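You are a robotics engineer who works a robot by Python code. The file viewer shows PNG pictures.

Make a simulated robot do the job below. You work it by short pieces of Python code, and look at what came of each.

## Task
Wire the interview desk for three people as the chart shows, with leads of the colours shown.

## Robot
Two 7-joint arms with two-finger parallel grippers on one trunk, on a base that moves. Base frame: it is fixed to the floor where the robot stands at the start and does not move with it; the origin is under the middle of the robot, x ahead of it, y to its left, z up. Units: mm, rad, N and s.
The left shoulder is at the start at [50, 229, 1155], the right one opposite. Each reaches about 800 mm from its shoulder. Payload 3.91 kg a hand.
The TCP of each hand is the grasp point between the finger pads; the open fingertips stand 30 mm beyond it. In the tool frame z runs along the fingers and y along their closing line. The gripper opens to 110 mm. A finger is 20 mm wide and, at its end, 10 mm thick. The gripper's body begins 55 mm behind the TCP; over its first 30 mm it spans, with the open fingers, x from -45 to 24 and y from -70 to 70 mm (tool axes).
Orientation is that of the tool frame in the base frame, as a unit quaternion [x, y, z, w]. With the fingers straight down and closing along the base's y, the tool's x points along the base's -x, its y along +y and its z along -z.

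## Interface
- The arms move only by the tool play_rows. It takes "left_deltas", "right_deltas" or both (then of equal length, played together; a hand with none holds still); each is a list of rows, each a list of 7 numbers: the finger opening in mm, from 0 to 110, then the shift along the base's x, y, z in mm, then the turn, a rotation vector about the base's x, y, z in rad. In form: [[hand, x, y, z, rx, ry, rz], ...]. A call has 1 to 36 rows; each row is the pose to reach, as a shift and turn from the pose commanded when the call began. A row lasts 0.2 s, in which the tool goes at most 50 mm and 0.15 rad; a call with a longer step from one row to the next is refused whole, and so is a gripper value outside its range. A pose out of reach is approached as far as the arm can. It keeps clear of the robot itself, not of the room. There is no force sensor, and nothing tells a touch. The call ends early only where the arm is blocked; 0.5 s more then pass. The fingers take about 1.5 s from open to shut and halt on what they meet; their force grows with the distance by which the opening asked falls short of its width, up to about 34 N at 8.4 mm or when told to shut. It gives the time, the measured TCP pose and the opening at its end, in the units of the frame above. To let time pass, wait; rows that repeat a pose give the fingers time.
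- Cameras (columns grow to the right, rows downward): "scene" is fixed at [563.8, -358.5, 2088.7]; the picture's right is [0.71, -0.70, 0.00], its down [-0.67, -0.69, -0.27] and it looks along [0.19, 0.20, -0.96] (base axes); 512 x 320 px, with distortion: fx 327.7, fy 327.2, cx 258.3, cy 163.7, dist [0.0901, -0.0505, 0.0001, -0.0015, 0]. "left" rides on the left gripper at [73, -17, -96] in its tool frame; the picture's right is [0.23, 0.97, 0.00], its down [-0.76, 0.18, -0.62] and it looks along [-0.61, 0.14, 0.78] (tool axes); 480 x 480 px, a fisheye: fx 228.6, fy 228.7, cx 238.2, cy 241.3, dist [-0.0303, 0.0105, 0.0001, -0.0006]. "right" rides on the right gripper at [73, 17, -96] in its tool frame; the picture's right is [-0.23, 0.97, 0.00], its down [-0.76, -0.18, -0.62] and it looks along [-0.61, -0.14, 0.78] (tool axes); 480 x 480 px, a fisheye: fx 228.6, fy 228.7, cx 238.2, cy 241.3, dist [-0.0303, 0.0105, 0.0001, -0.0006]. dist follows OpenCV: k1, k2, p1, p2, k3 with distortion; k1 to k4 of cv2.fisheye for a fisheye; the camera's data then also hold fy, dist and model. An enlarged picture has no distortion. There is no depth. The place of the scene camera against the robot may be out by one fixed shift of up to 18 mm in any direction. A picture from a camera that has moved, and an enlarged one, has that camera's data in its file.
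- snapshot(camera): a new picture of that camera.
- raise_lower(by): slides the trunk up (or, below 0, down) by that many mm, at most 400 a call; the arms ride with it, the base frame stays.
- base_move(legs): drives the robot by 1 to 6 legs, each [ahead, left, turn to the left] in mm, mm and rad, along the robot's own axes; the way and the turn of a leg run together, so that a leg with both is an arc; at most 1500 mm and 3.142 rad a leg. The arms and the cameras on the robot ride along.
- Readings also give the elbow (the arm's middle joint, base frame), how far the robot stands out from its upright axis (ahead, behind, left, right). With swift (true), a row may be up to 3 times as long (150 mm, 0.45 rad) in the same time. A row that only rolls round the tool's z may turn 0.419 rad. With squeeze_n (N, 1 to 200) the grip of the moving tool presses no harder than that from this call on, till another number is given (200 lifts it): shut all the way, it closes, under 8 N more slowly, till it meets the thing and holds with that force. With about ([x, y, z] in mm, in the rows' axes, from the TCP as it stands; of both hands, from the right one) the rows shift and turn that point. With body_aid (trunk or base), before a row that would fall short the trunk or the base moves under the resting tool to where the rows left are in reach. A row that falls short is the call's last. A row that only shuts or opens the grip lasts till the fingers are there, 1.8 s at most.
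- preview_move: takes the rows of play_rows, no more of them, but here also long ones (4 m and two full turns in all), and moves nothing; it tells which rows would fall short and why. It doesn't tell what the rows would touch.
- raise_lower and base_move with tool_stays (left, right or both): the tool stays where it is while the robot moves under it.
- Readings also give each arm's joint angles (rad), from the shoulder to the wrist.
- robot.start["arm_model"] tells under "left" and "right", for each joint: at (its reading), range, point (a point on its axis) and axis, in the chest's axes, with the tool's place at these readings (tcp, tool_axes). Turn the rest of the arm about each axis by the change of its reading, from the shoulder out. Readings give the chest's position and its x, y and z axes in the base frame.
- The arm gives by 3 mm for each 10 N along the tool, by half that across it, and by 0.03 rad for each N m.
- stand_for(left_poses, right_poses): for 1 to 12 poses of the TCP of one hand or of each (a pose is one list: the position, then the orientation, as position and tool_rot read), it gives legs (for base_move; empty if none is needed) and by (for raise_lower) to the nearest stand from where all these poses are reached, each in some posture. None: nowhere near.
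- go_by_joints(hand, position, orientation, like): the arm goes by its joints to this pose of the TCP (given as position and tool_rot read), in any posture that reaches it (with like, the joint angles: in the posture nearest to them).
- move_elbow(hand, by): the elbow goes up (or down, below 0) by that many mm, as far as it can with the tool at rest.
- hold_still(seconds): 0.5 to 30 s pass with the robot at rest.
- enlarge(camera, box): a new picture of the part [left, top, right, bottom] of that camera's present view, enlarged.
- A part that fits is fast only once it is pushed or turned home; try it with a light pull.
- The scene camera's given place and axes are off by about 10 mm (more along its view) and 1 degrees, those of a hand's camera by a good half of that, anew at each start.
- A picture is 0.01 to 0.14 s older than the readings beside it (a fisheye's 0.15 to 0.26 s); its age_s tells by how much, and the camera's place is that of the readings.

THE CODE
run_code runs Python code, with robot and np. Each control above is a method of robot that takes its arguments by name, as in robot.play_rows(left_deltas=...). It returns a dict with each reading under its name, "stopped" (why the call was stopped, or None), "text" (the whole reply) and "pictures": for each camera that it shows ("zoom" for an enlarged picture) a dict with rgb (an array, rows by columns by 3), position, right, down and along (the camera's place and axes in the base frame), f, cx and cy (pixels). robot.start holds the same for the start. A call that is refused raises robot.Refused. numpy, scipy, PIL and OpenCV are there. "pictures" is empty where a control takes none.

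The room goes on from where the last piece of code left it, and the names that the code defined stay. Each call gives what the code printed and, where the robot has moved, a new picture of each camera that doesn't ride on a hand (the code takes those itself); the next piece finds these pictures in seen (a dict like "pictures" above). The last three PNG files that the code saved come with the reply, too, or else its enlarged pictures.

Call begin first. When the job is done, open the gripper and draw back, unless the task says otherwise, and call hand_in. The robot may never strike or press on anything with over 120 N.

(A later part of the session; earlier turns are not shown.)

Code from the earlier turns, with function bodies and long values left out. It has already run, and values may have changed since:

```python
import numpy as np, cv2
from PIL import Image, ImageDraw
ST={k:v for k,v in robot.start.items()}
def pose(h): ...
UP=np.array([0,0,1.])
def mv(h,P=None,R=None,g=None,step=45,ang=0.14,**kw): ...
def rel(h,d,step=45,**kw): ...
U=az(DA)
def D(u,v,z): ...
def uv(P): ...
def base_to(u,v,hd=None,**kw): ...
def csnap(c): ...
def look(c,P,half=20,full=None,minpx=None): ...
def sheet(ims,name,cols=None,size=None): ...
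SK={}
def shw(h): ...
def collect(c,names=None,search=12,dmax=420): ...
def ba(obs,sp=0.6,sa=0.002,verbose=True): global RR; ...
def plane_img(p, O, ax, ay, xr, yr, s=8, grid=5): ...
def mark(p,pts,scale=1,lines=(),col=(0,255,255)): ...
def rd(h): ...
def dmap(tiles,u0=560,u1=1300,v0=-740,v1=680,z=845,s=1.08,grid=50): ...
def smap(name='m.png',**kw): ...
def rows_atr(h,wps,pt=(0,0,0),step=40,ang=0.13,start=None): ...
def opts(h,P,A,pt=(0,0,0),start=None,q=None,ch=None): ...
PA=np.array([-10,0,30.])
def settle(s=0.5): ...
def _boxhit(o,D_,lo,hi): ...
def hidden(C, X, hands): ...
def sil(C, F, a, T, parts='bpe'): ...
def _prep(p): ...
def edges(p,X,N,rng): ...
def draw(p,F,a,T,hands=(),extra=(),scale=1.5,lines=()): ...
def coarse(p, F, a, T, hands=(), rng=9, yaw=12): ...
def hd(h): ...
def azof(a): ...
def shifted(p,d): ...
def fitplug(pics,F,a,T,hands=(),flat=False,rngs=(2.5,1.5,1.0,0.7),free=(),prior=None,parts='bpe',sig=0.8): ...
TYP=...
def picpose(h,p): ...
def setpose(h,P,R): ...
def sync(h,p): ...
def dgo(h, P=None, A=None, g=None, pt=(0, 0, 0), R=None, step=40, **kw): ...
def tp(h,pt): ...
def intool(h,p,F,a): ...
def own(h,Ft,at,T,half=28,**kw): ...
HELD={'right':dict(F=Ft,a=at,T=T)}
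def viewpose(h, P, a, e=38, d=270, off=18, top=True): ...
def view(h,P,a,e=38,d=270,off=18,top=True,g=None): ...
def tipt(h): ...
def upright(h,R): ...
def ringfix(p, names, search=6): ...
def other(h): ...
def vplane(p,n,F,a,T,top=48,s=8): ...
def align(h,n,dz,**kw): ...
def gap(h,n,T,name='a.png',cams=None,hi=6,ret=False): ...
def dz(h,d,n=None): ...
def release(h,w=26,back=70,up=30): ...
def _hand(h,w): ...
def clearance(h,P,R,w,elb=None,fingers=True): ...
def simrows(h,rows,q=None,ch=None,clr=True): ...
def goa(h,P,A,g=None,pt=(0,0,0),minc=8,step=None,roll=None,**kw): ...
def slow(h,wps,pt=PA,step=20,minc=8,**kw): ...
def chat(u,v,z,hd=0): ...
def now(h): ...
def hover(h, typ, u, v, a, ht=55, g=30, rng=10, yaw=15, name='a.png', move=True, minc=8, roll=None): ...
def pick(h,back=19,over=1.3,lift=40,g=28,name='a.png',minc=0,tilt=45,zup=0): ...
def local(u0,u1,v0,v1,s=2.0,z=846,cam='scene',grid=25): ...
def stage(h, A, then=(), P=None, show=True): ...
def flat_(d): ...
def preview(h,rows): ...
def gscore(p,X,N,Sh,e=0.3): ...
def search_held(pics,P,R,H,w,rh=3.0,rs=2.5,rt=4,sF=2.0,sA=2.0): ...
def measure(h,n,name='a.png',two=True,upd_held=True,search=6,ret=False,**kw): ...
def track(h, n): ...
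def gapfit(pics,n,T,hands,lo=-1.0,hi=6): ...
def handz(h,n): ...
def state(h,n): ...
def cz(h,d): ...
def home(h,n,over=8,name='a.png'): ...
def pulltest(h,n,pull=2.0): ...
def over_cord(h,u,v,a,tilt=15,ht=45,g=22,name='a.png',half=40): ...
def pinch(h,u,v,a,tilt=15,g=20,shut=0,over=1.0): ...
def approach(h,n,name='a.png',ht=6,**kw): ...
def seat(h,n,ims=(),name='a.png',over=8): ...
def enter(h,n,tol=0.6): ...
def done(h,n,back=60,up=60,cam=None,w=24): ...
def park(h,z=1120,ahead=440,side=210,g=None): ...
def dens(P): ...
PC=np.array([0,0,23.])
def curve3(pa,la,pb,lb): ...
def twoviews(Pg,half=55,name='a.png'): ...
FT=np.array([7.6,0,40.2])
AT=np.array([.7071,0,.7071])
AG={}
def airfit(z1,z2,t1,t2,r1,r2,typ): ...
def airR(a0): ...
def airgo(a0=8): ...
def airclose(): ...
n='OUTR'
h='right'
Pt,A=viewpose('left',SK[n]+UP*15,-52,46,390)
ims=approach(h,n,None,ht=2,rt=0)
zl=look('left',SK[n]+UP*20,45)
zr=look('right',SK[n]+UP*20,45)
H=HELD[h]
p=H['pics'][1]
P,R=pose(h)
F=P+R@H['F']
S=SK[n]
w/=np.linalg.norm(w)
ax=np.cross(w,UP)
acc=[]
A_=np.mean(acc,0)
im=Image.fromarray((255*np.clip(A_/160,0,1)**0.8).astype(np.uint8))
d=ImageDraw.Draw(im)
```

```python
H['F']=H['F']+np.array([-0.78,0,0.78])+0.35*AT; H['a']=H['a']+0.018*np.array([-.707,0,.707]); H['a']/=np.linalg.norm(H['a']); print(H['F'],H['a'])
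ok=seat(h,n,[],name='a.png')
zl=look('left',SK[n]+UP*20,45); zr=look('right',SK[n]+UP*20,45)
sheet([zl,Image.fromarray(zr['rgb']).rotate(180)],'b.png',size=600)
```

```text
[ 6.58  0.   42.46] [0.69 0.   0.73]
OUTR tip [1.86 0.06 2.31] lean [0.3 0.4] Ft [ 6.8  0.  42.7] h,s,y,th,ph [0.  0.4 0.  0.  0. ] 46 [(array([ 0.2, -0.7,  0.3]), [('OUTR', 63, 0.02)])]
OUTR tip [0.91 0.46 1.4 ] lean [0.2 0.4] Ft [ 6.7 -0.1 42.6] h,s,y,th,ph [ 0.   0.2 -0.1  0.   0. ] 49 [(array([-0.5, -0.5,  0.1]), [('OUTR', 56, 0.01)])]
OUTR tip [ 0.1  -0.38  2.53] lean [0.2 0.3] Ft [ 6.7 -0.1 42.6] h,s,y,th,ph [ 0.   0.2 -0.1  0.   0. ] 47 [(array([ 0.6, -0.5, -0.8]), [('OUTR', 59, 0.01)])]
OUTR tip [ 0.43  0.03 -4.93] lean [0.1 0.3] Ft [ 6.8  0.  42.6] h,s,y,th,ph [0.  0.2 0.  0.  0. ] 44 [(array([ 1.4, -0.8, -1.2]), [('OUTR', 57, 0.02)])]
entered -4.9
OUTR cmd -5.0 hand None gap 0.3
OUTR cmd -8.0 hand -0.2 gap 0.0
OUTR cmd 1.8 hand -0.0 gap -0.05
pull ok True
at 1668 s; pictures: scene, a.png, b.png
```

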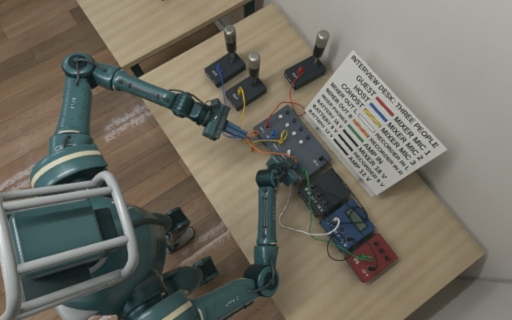

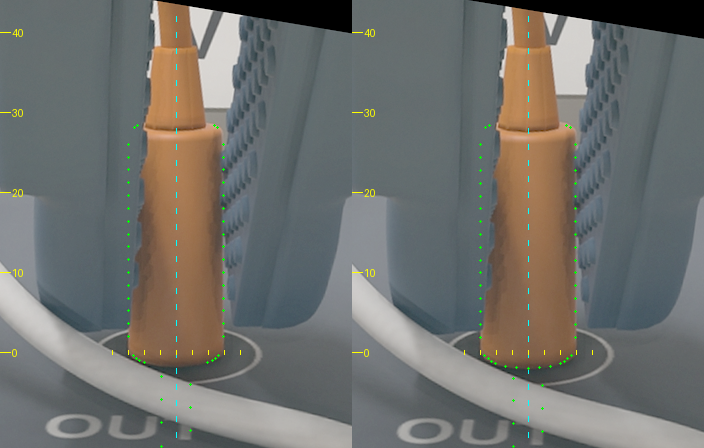

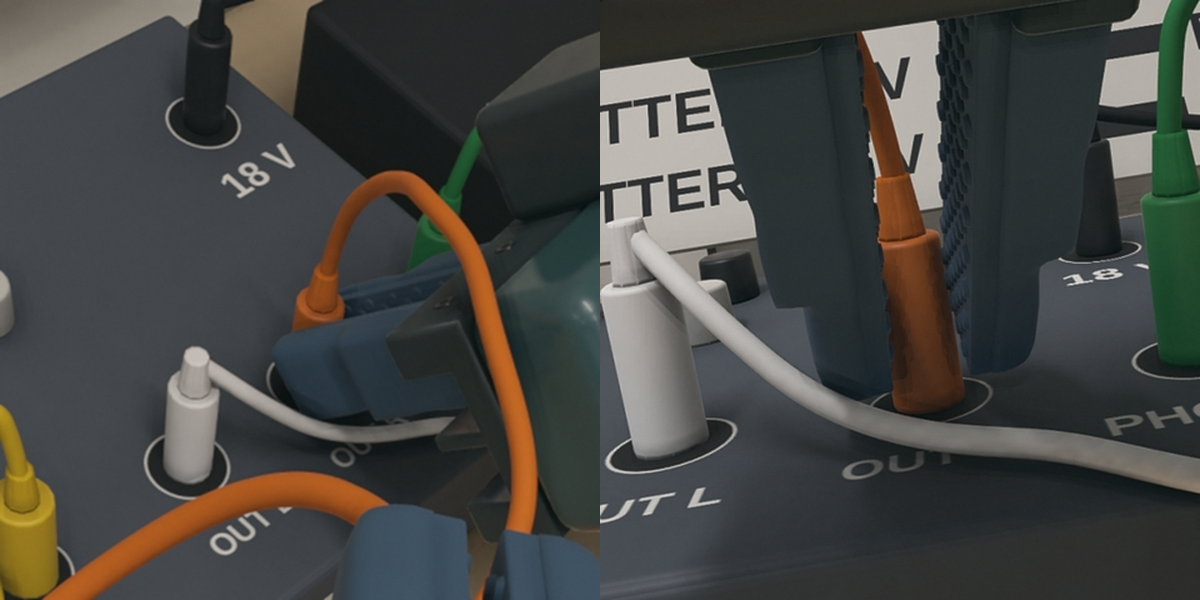

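```python
slow('left',[((850,70,1215),(-65,70,0))],step=8); settle(1)
im=done(h,n,back=90,up=40,w=20)
goa('right',D(740,-260,1040),(25,45,180),g=30,step=25); settle(1)
fr=csnap('right'); zr=look('right',D(880,0,960),150,fr)
sheet([im,Image.fromarray(zr['rgb']).rotate(180),local(700,1100,-300,200,1.2,grid=50)],'a.png',size=500)
```

```text
OUTR after release (0.15, [0.15]) [ 0.7  1.4 -0.3]
at 1681 s; pictures: scene, a.png
```

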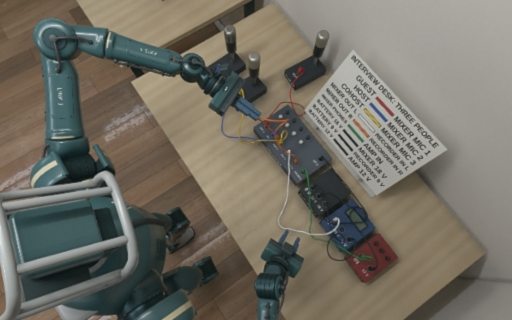

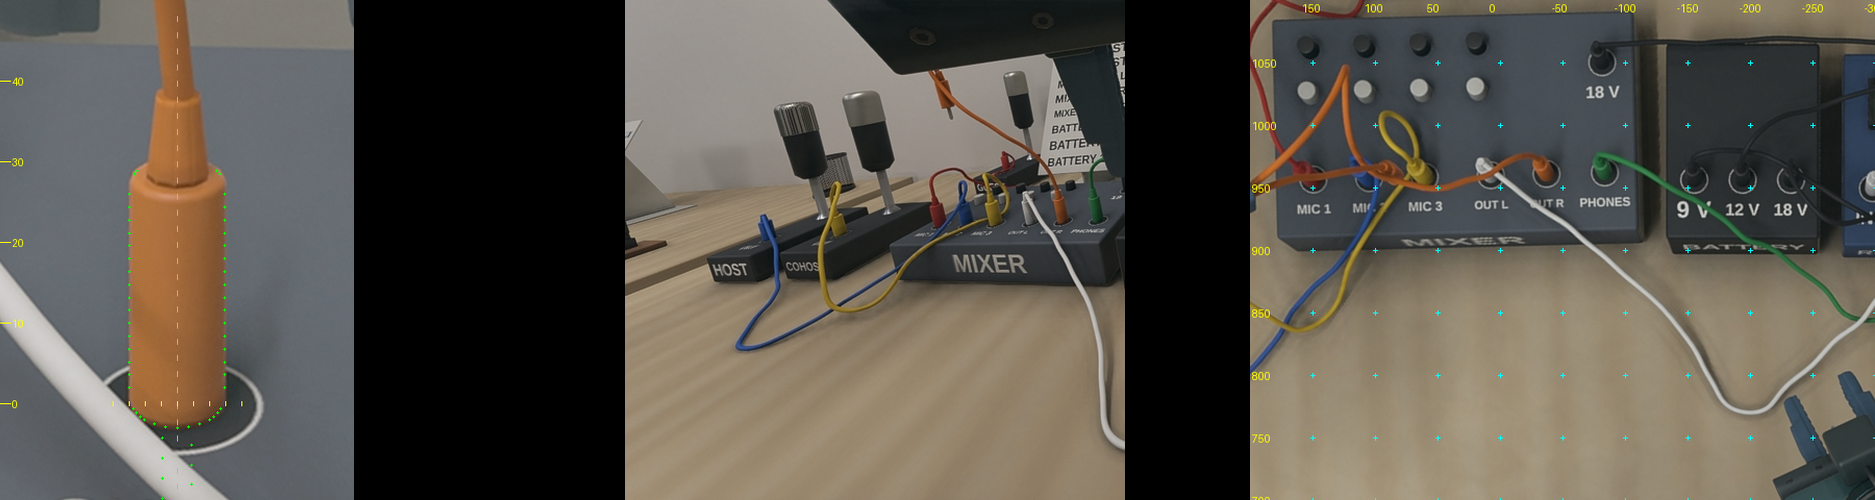

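```python
goa('right',D(740,-170,1160),(40,60,180),g=30,step=25); settle(1)
fr=csnap('right'); zr=look('right',D(880,40,1090),150,fr)
zl=look('left',D(900,20,1080),150)
sheet([Image.fromarray(zr['rgb']).rotate(180),zl],'a.png',size=750)
```

```text
at 1684 s; pictures: scene, a.png
```

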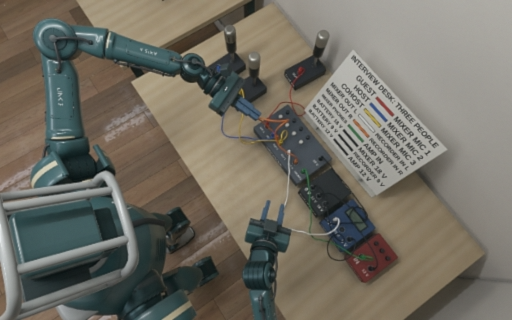

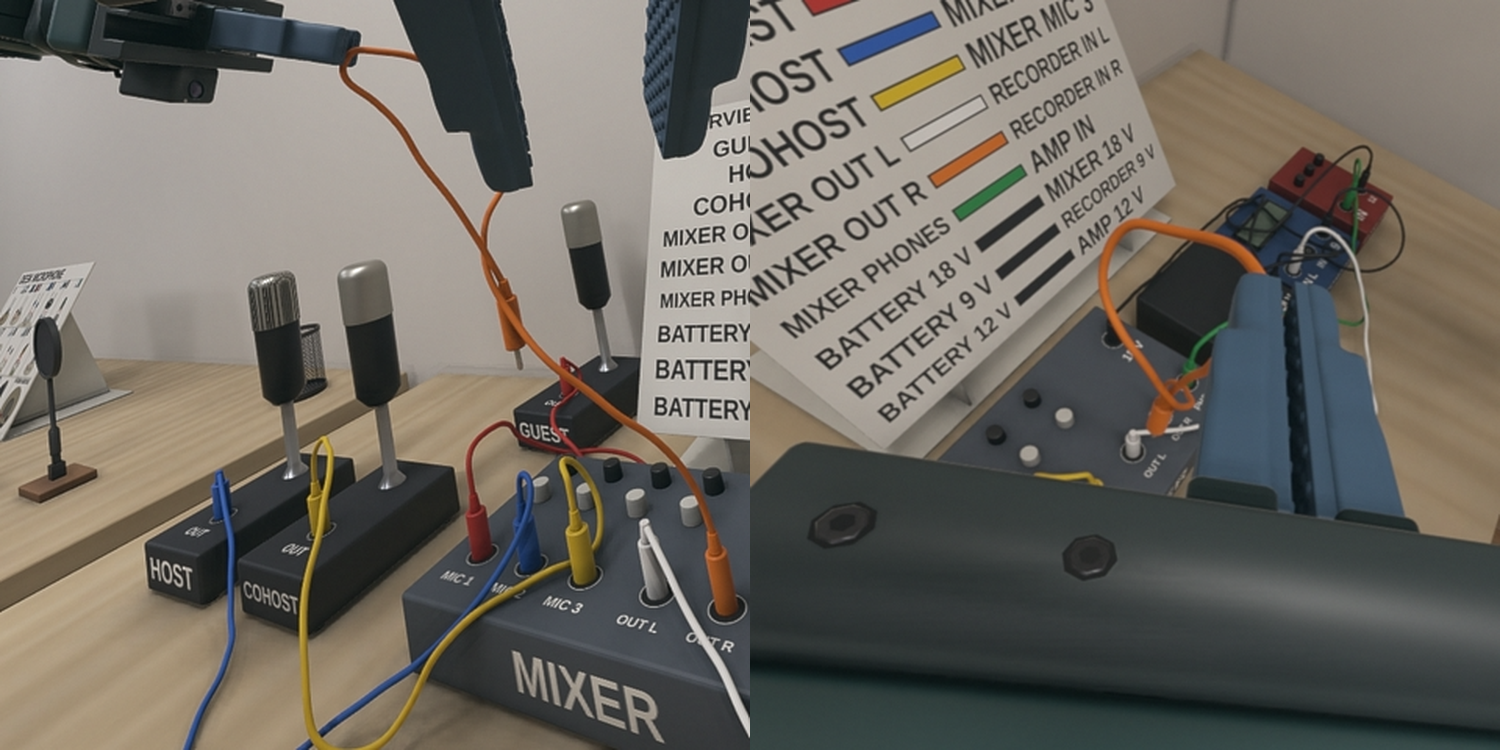

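```python
Pc=D(905,40,1065)
za=look('right',Pc,55); zl=look('left',Pc,40)
goa('right',D(770,-40,1150),(30,70,180),g=60,step=25); settle(1)
zb=look('right',Pc,60); fb=csnap('right')
sheet([Image.fromarray(za['rgb']).rotate(180),Image.fromarray(zb['rgb']).rotate(180),zl,Image.fromarray(fb['rgb']).rotate(180)],'a.png',cols=2,size=600)
```

```text
at 1687 s; pictures: scene, a.png
```

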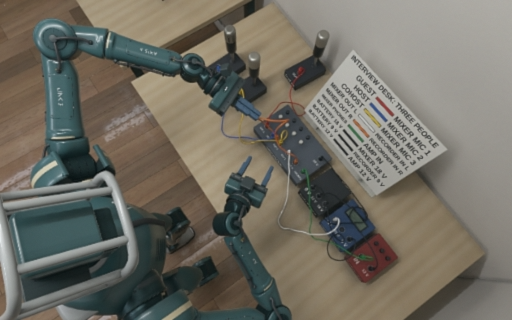

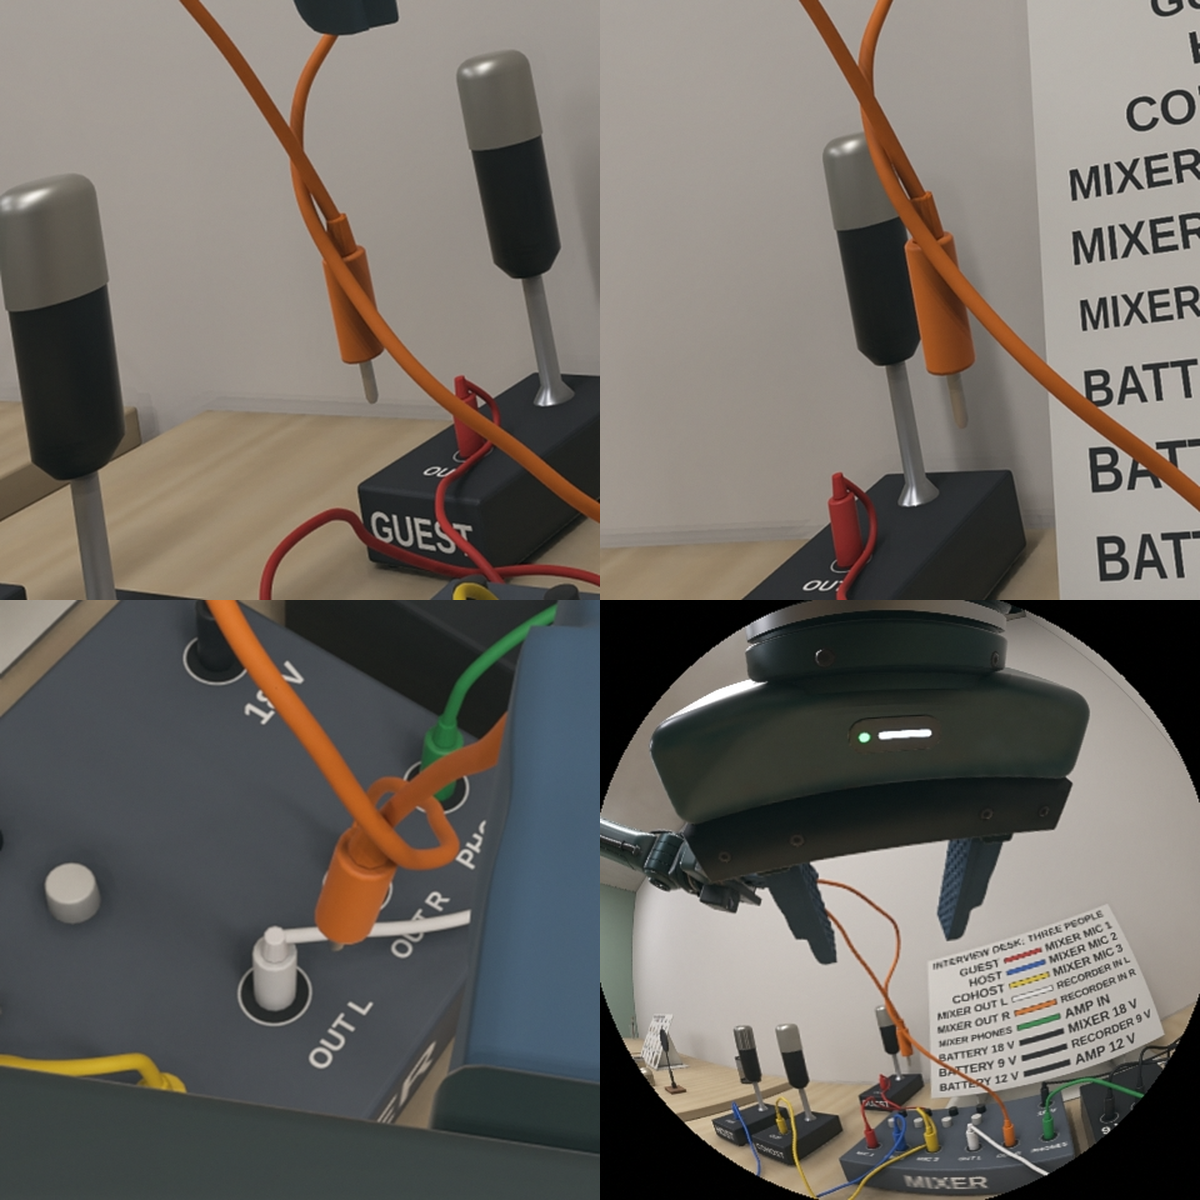

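```python
goa('right',D(720,-160,1090),(35,60,180),g=60,step=25)
slow('left',[((835,20,1170),(-60,40,0))],step=6); settle(1.5); shw('left')
fr=csnap('right'); zr=look('right',D(880,10,1040),130,fr)
sheet([Image.fromarray(zr['rgb']).rotate(180),local(700,1100,-250,200,1.6,grid=50)],'a.png',size=700)
```

```text
Traceback (most recent call last):
  File "code225", line 1, in <module>
    goa('right',D(720,-160,1090),(35,60,180),g=60,step=25)
    ~~~^^^^^^^^^^^^^^^^^^^^^^^^^^^^^^^^^^^^^^^^^^^^^^^^^^^
RuntimeError: no way: [(180, (8.6, 0.05, array([ 0.76,  1.11, -0.92,  2.47,  0.64, -0.9 ,  0.75]), array([ 465., -523., 1134.]), 0.15, (180, 'desk'))), (-180, (67.0, 0.03, array([ 2.27,  0.54, -2.53,  2.45,  0.01, -0.87, -2.97]), array([ 574., -403., 1398.]), 0.12, (186, 'desk'))), (540, (73.1, 0.03, array([ 0.1 , -0.37,  0.07,  2.41,  0.4 , -1.59,  2.97]), array([ 410., -140.,  950.]), 0.1, (119, 'desk')))]
at 1687 s; pictures: none, as the robot has not moved
```

```python
goa('right',D(770,-170,1090),(40,60,180),g=60,step=25)
slow('left',[((835,20,1170),(-60,40,0))],step=6); settle(1.5); shw('left')
fr=csnap('right'); zr=look('right',D(880,10,1040),130,fr)
sheet([Image.fromarray(zr['rgb']).rotate(180),local(700,1100,-250,200,1.6,grid=50)],'a.png',size=700)
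```

```text
left uvz [ 828.    30.6 1198. ] atr [-60.   39.8  -0.5] g 2.1 q [2.529, 0.358, -2.571, 1.751, -0.176, 0.475, -0.709] elb [ 552.  300. 1471.]
at 1693 s; pictures: scene, a.png
```

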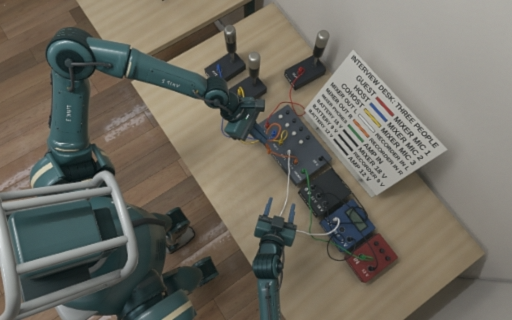

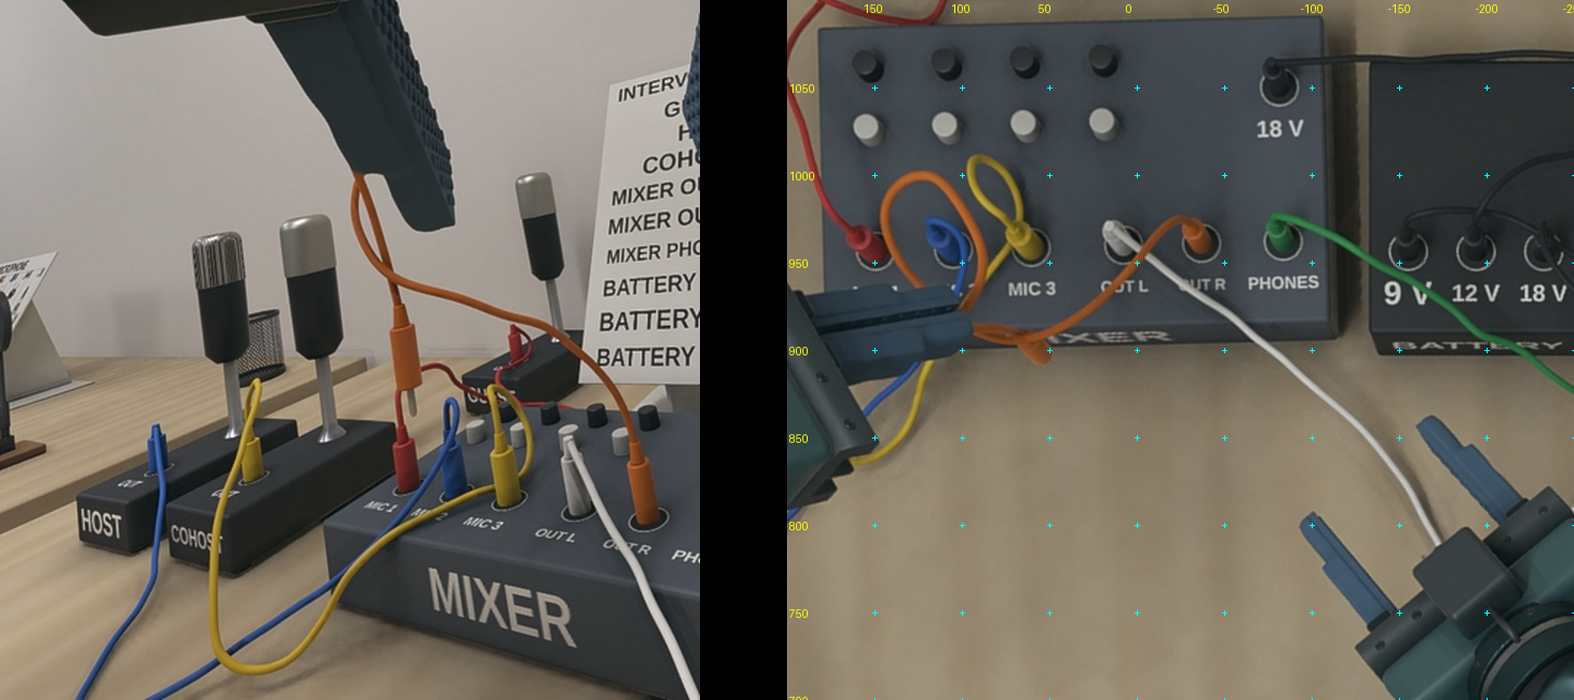

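```python
for t in (15,25,35):
    wps=[((800,10,1150),(-55,t,0)),((800,10,1150),(-55,t,-130)),((800,10,1150),(-55,t,-260))]
    rows=rows_atr('left',[(D(*P),A,None) for P,A in wps],PC,step=20); print(t,simrows('left',rows),preview('left',rows)[:200])
```

```text
15 (69.0, 0.03, array([ 2.46,  0.16, -2.54,  1.53, -0.28,  0.91,  2.97]), array([ 573.,  242., 1467.]), 0.4, (266, 'mixer')) left hand would fall short: row 16, 17, 18, 19, 20 (row 16: joint 3, 7 at its end (1 is at the shoulder); short by 1.0 mm and 0.209 rad; another posture of the arm reaches the last pose; with body_aid
25 (54.7, 0.03, array([ 2.49,  0.25, -2.54,  1.68, -0.27,  0.68,  2.97]), array([ 564.,  271., 1470.]), 0.45, (266, 'mixer')) left hand would fall short: row 16, 17, 18, 19, 20 (row 16: joint 3, 7 at its end (1 is at the shoulder); short by 2.0 mm and 0.279 rad; another posture of the arm reaches the last pose; with body_aid
35 (40.8, 0.03, array([ 2.5 ,  0.35, -2.53,  1.83, -0.29,  0.45,  2.97]), array([ 557.,  301., 1465.]), 0.71, (265, 'mixer')) left hand would fall short: row 16, 17, 18, 19, 20 (row 16: joint 3, 7 at its end (1 is at the shoulder); short by 2.0 mm and 0.262 rad; another posture of the arm reaches the last pose; with body_aid
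at 1693 s; pictures: scene
```

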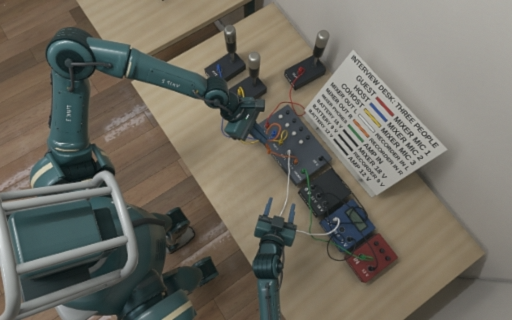

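```python
goa('right',D(760,-230,1080),(45,60,180),g=60,step=25)
slow('left',[((800,10,1150),(-55,22,0)),((800,10,1150),(-55,22,-90)),((800,10,1150),(-55,22,-180))],pt=PC,step=6); settle(2); shw('left')
fr=csnap('right'); zr=look('right',D(840,-10,1020),130,fr)
sheet([Image.fromarray(zr['rgb']).rotate(180),local(700,1100,-250,200,1.6,grid=50)],'a.png',size=700)
```

```text
left uvz [ 793.9   17.3 1171.3] atr [ -55.    22.  -180.4] g 2.3 q [2.566, 0.166, -2.56, 1.738, -0.363, 0.663, 2.822] elb [ 549.  245. 1487.]
at 1704 s; pictures: scene, a.png
```

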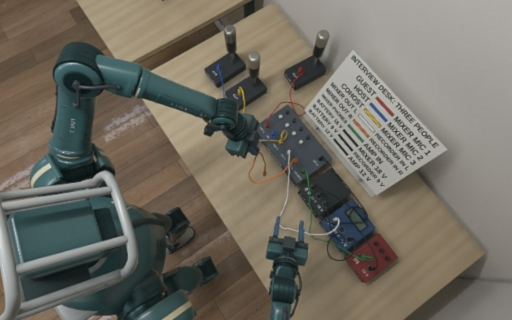

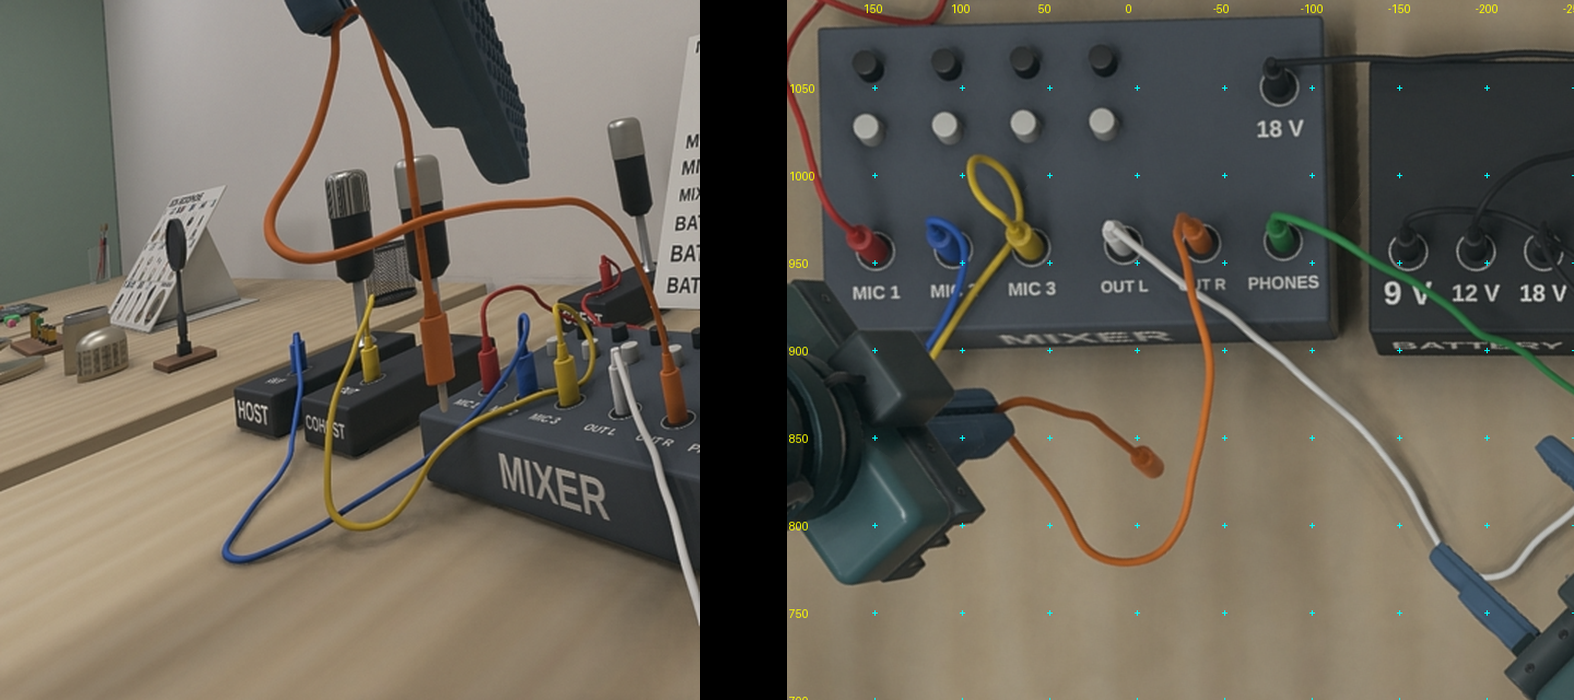

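```python
base_to(245,-20,tool_stays='both')
slow('left',[((780,10,1205),(-55,40,-180))],pt=PC,step=6); settle(2); shw('left')
fr=csnap('right'); zr=look('right',D(820,-20,1050),140,fr)
sheet([Image.fromarray(zr['rgb']).rotate(180),local(700,1100,-250,200,1.6,grid=50)],'a.png',size=700)
```

```text
base at [ 244.79  -21.24 1235.5 ] [239.9, -62.2, -0.192]
left uvz [ 772.2   21.7 1223. ] atr [ -55.4   39.9 -180.4] g 2.3 q [2.534, 0.354, -2.501, 1.703, -0.354, 0.511, 2.691] elb [ 483.  298. 1469.]
at 1713 s; pictures: scene, a.png
```

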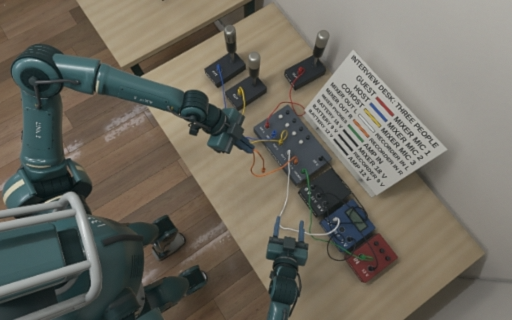

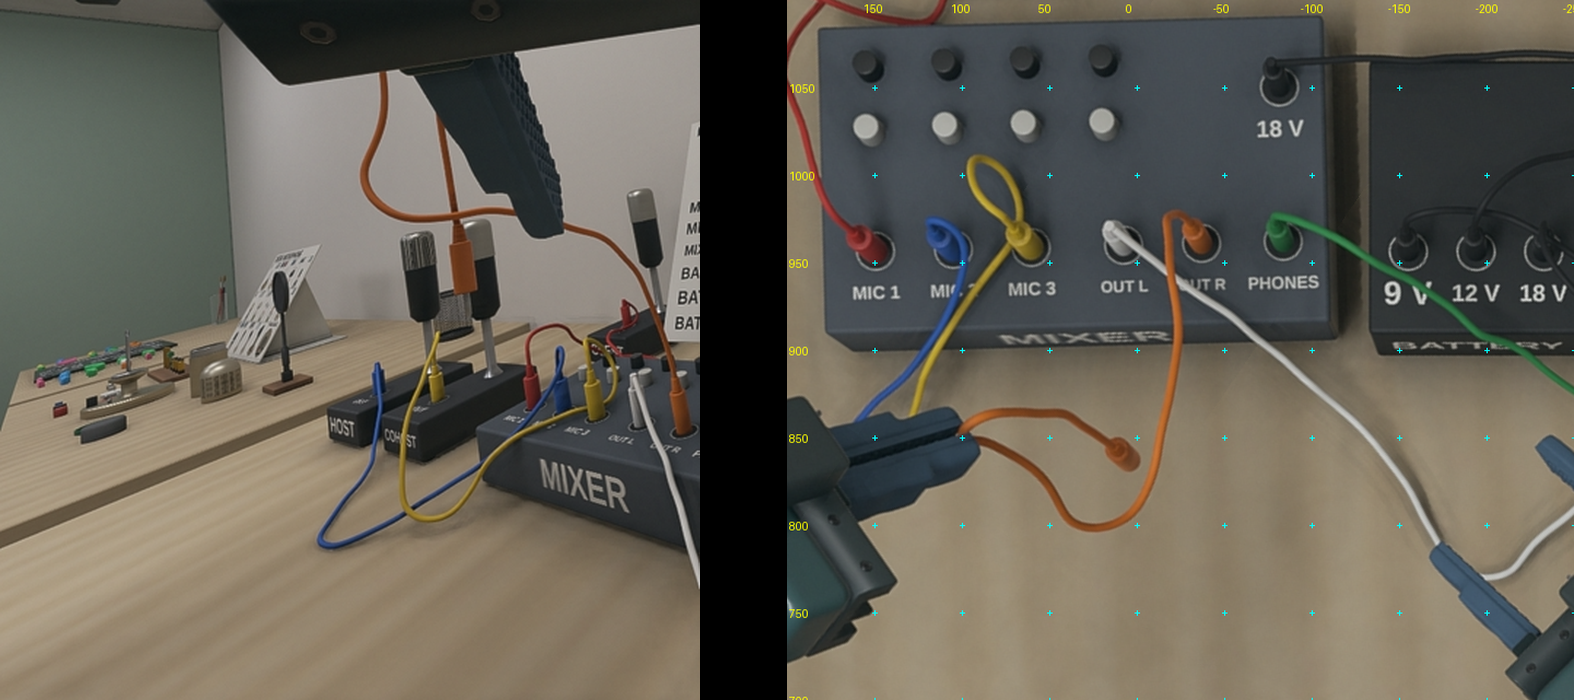

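```python
P=(790,0,1190)
for mid in [[(-85,55,-200),(-85,75,-270)],[(-20,55,-200),(-15,80,-270)],[(-55,70,-190),(-45,80,-270)],[(-5,45,-180),(-5,75,-230)],[(-100,45,-180),(-100,75,-230)]]:
  for end in [(-60,88,-360),(-30,88,-360)]:
    wps=[(P,A) for A in mid]+[(P,end)]
    rows=rows_atr('left',[(D(*p),A,None) for p,A in wps],PC,step=20); print(mid,end,simrows('left',rows)[:3],preview('left',rows)[:110])
```

```text
[(-85, 55, -200), (-85, 75, -270)] (-60, 88, -360) (72.1, 0.03, array([ 2.23,  0.68, -2.54,  1.89,  1.69,  0.53,  2.97])) left hand would fall short: row 21, 22, 23, 24, 25, 26, 27, 28 (row 21: joint 3, 7 at its end (1 is at the sho
[(-85, 55, -200), (-85, 75, -270)] (-30, 88, -360) (24.4, 0.03, array([ 2.26,  0.4 , -2.54,  2.17,  2.83,  1.02,  2.56])) every row is in reach
[(-20, 55, -200), (-15, 80, -270)] (-60, 88, -360) (40.4, 0.03, array([ 2.54,  0.34, -2.53,  1.76, -0.37,  0.32,  2.97])) left hand would fall short: row 3, 4, 5, 6, 7, 8, 9, 10, 11, 12, 13, 14, 15, 16 (row 3: joint 3, 7 at its end 
[(-20, 55, -200), (-15, 80, -270)] (-30, 88, -360) (40.4, 0.03, array([ 2.54,  0.34, -2.53,  1.76, -0.37,  0.32,  2.97])) left hand would fall short: row 3, 4, 5, 6, 7, 8, 9, 10, 11, 12, 13, 14, 15, 16 (row 3: joint 3, 7 at its end 
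[(-55, 70, -190), (-45, 80, -270)] (-60, 88, -360) (0.0, 0.06, array([ 0.55,  0.09, -0.12,  1.9 ,  1.14, -1.13,  2.59])) every row is in reach
[(-55, 70, -190), (-45, 80, -270)] (-30, 88, -360) (0.0, 0.06, array([ 0.34, -0.32, -0.16,  2.15,  0.25, -1.09,  2.77])) every row is in reach
[(-5, 45, -180), (-5, 75, -230)] (-60, 88, -360) (40.6, 0.03, array([ 2.55,  0.3 , -2.54,  1.71, -0.38,  0.43,  2.9 ])) left hand would fall short: row 2, 3, 4, 5, 6, 7, 8, 9, 10, 11, 12, 13, 14, 15, 16, 17, 18, 19 (row 2: joint 3
[(-5, 45, -180), (-5, 75, -230)] (-30, 88, -360) (40.6, 0.03, array([ 2.55,  0.3 , -2.54,  1.71, -0.38,  0.43,  2.9 ])) left hand would fall short: row 2, 3, 4, 5, 6, 7, 8, 9, 10, 11, 12, 13, 14, 15, 16, 17, 18, 19, 20 (row 2: joi
[(-100, 45, -180), (-100, 75, -230)] (-60, 88, -360) (88.9, 0.03, array([ 2.22,  0.7 , -2.52,  1.89,  1.66,  0.53,  2.97])) left hand would fall short: row 28, 29, 30, 31, 32, 33, 34, 35 (row 28: joint 3, 7 at its end (1 is at the sho
[(-100, 45, -180), (-100, 75, -230)] (-30, 88, -360) (0.0, 0.08, array([ 0.34, -0.32, -0.16,  2.15,  0.25, -1.09,  2.77])) every row is in reach
at 1713 s; pictures: scene
```

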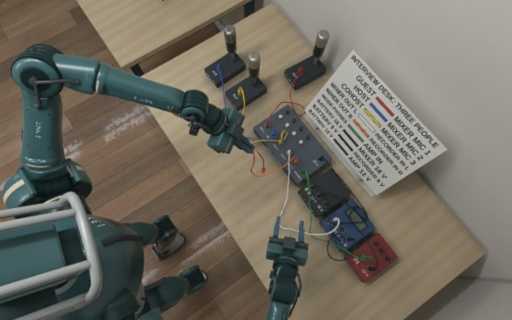

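```python
slow('left',[(P,(-55,70,-190)),(P,(-45,80,-270)),(P,(-60,88,-360))],pt=PC,step=6,minc=30); settle(2.5); shw('left')
fr=csnap('right'); zr=look('right',D(820,-20,1050),140,fr)
sheet([Image.fromarray(zr['rgb']).rotate(180),local(700,1100,-250,200,1.6,grid=50)],'a.png',size=700)
```

```text
left uvz [ 777.7   20.  1189.5] atr [-60.2  88.2   0.2] g 2.3 q [0.913, 0.747, -0.857, 1.908, 1.478, -0.394, 2.861] elb [ 500.  404. 1103.]
at 1723 s; pictures: scene, a.png
```

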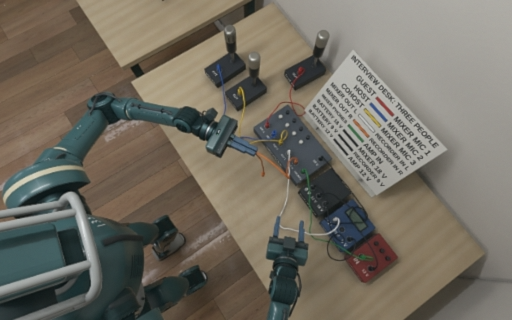

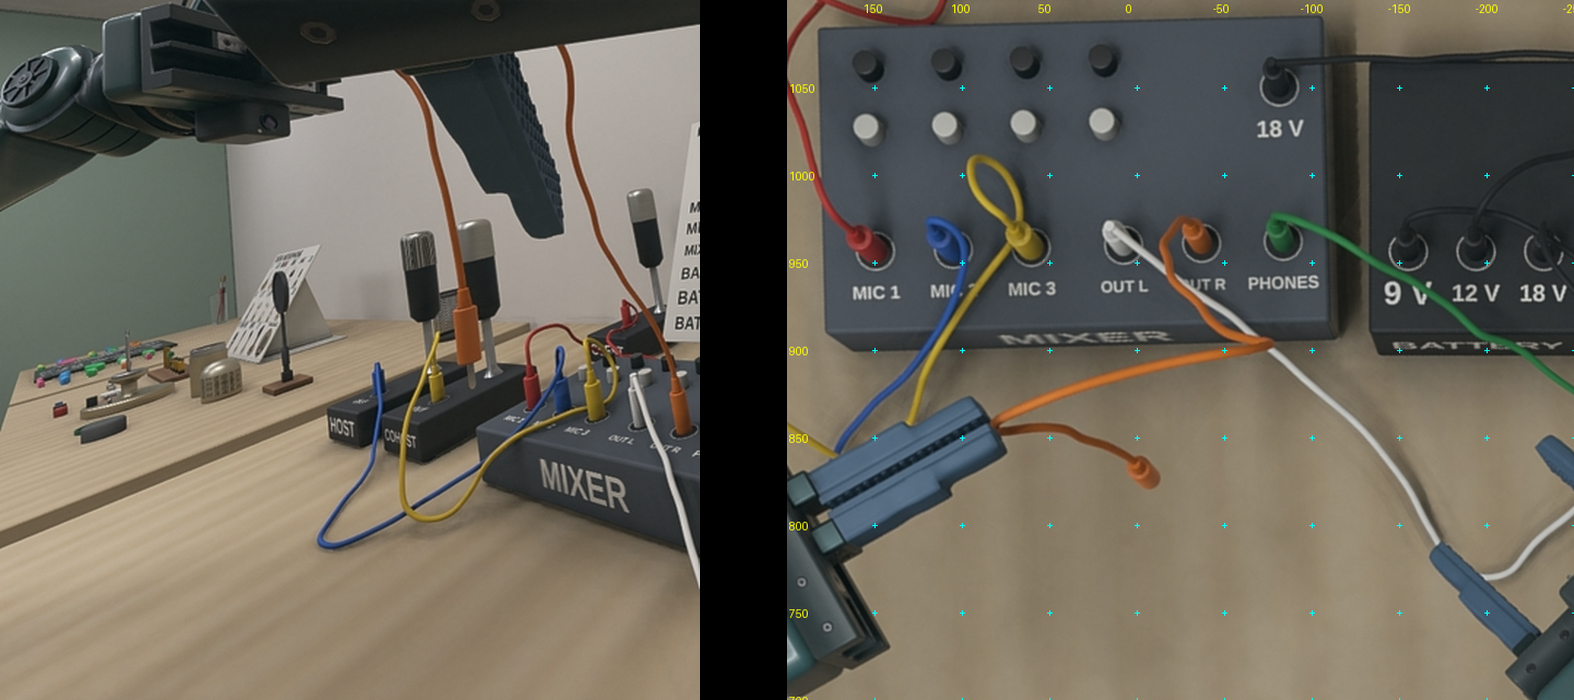

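```python
slow('left',[((790,-30,1160),(-60,88,0))],pt=PC,step=5); settle(2)
Pg=D(806,-63,975)
z1,z2=twoviews(Pg); shw('right')
```

```text
right uvz [ 716.1  -60.9 1020.6] atr [ 10.1  45.  180. ] g 29.6 q [0.955, 0.438, -1.227, 2.068, 0.354, -1.573, 1.148] elb [ 528. -370. 1076.]
at 1735 s; pictures: scene, a.png
```

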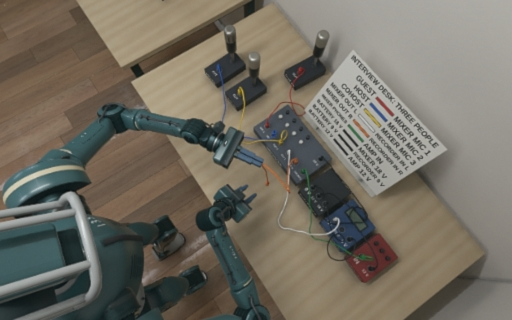

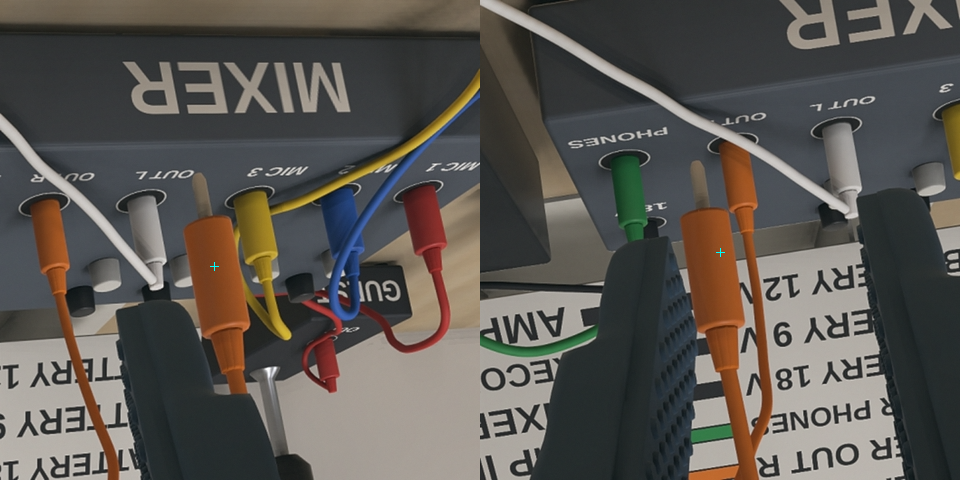

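```python
ims=airfit(z1,z2,(198,175),(696-480,162),(226,330),(721-480,327),'mini')
ims.append(airgo(8)); sheet(ims,'a.png')
```

```text
air F [799.9 -66.7 966.4] lean [-0.1  0.4] [0.21, 0.21] [0.36, 0.36] [69, 64] 129
in tool err [  7.7   1.  -16.1] a [0.71 0.   0.7 ] [60, 61] 93
in tool err [-3.2  0.9  4.6] a [0.72 0.   0.7 ] [61, 46] 98
in tool err [-4.2 -2.4  9.8] a [ 0.7  -0.01  0.71] [64, 39] 100
at 1743 s; pictures: scene, a.png
```

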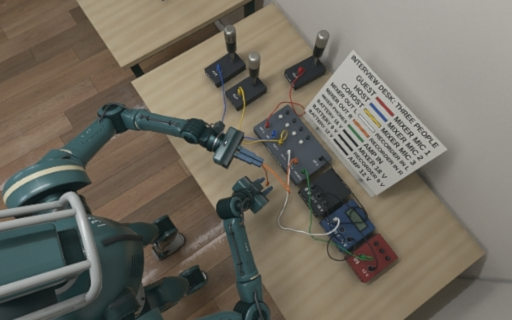

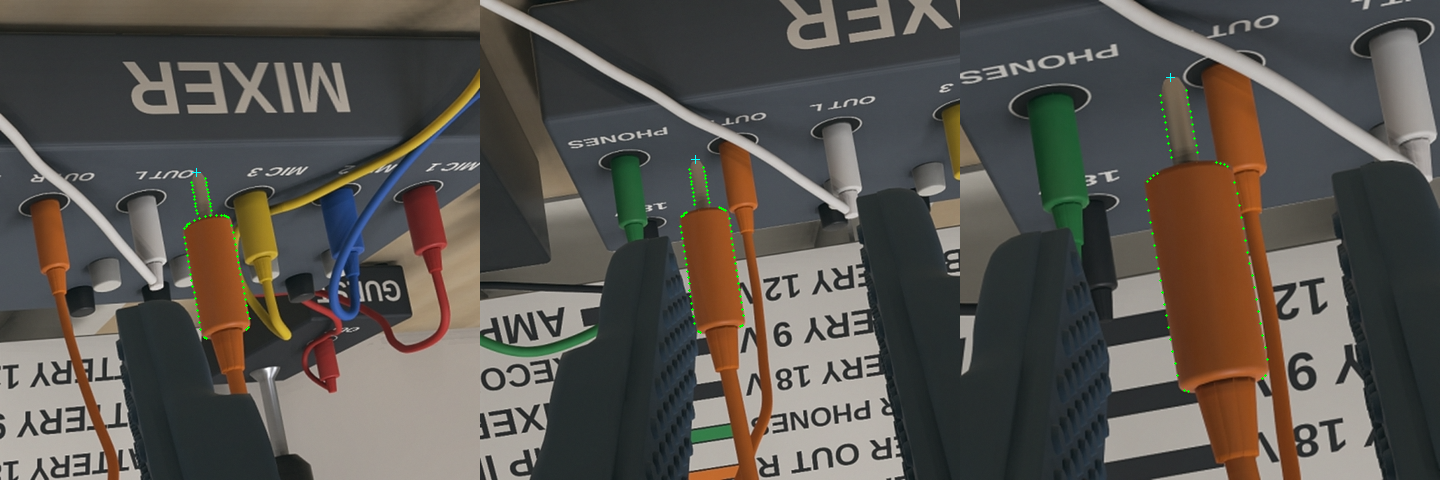

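```python
T=TYP['mini']; print(ST['left_grip_width']); shw('right')
F0=AG['F']; a0=AG['a']
for i in range(2):
    settle(1); z=look('right',F0+UP*10,32); Pp,Rp=picpose('right',z)
    F1,a1,_,info=fitplug([z],F0,a0,T,[hd('right')]); print(uv(F1).round(1),(Rp.T@(F1-Pp)-FT).round(1),info['n'],info['good'])
za=z
P0,R0=pose('right'); mv('right',P0+D(-45,0,5),R0,step=12); goa('right',P0+D(-60,-70,10),(30,45,180),g=30,step=15); settle(1)
zb=look('right',F0+UP*10,35)
F2,a2,_,info=fitplug([za,zb],F1,a0,T,[],sig=0.3); print(uv(F2).round(1),np.degrees(uv(a2)[:2]),info)
sheet([draw(za,F2,a2,T,[],scale=1.4),draw(shifted(zb,info['sh'][1]),F2,a2,T,[],scale=1.4)],'a.png')
```

```text
2.3
right uvz [ 777.9  -69.1 1000.2] atr [  8.5  44.9 180.7] g 29.6 q [0.974, 0.407, -1.201, 1.834, 0.372, -1.419, 1.082] elb [ 533. -364. 1074.]
[782.  -67.3 972.3] [  9.3   1.8 -17.8] [58] 41
[781.5 -67.3 972.3] [  9.6   2.  -18.2] [58] 43
[786.2 -67.1 971.7] [1.21 0.56] {'n': [60, 27], 'good': 45, 'sh': array([[ 0.  ,  0.  ,  0.  ],
       [ 0.18, -0.32,  0.46]])}
at 1749 s; pictures: scene, a.png
```

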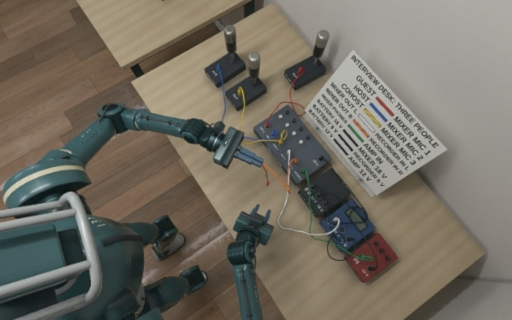

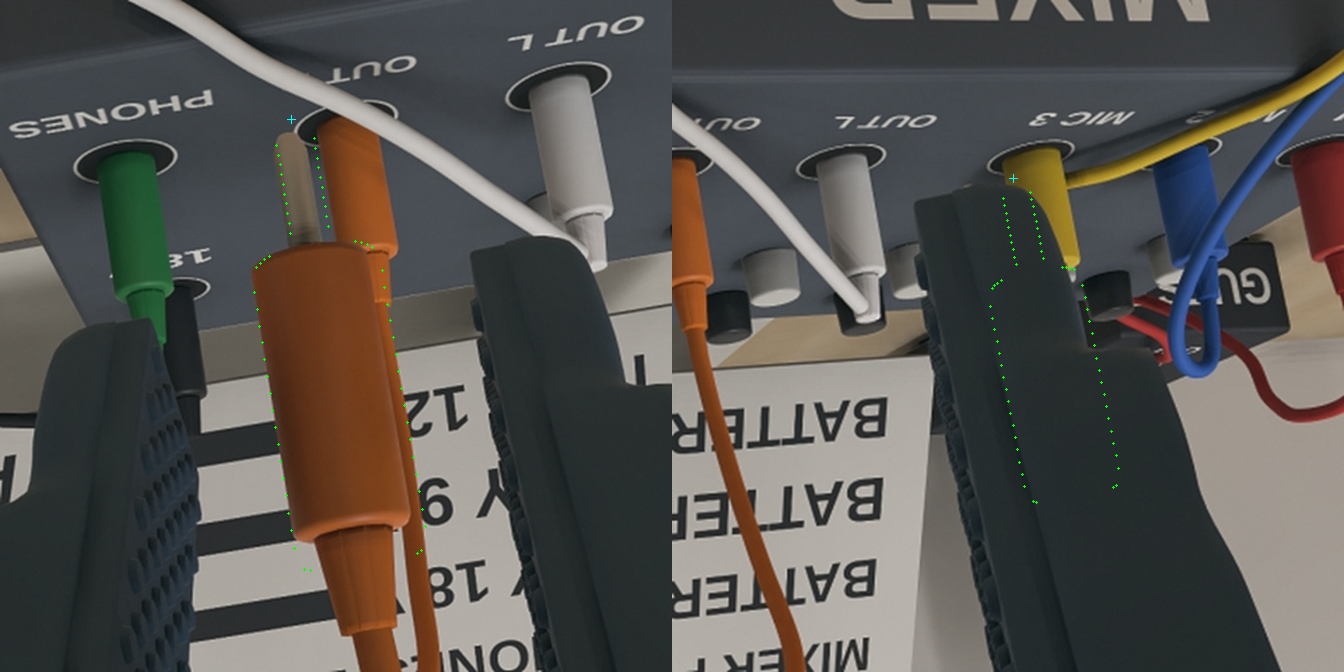

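```python
goa('right',D(700,-200,1040),(25,45,180),g=30,step=25)
slow('left',[((800,-110,1150),(-60,88,0))],pt=PC,step=5); settle(3)
Pg=D(810,-147,965)
z1,z2=twoviews(Pg); shw('right'); print(ST['left_grip_width'])
```

```text
right uvz [ 720.4 -148.  1009. ] atr [ 10.3  45.  179.8] g 29.6 q [0.92, 0.738, -1.178, 2.169, 0.445, -1.391, 1.089] elb [ 484. -448. 1091.]
2.3
at 1760 s; pictures: scene, a.png
```

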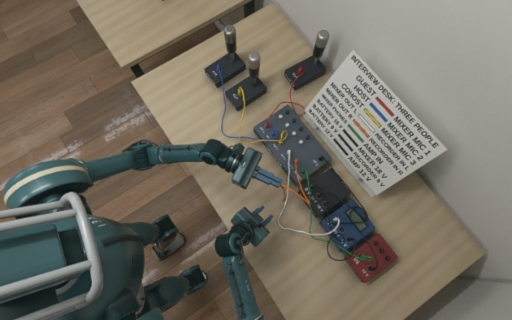

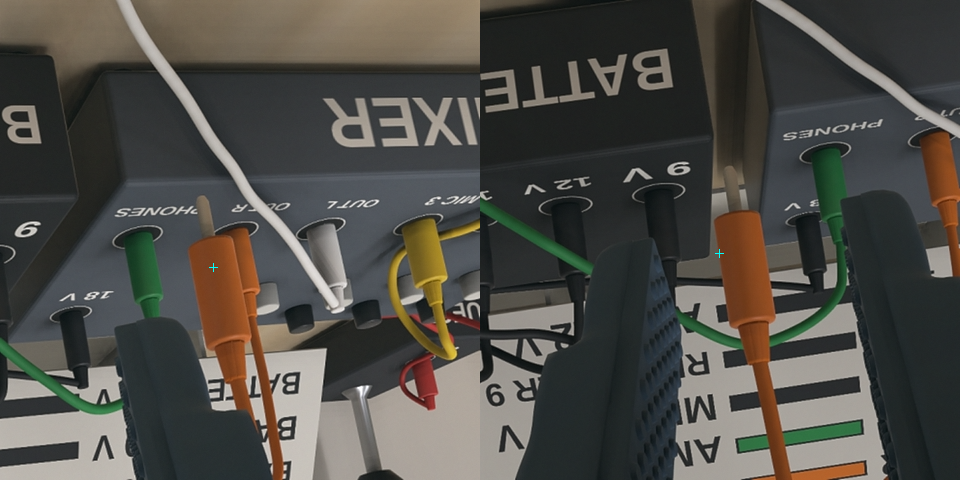

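```python
ims=airfit(z1,z2,(202,198),(729-480,168),(228,344),(753-480,320),'mini')
ims.append(airgo(8)); sheet(ims,'a.png')
```

```text
air F [ 817.6 -141.8  954.9] lean [-0.4  0.3] [0.34, 0.34] [0.74, 0.74] [67, 58] 124
in tool err [0.1 1.2 1.3] a [0.73 0.   0.68] [63, 51] 106
in tool err [-0.2  0.6 -0.1] a [0.73 0.   0.68] [61, 49] 103
at 1765 s; pictures: scene, a.png
```

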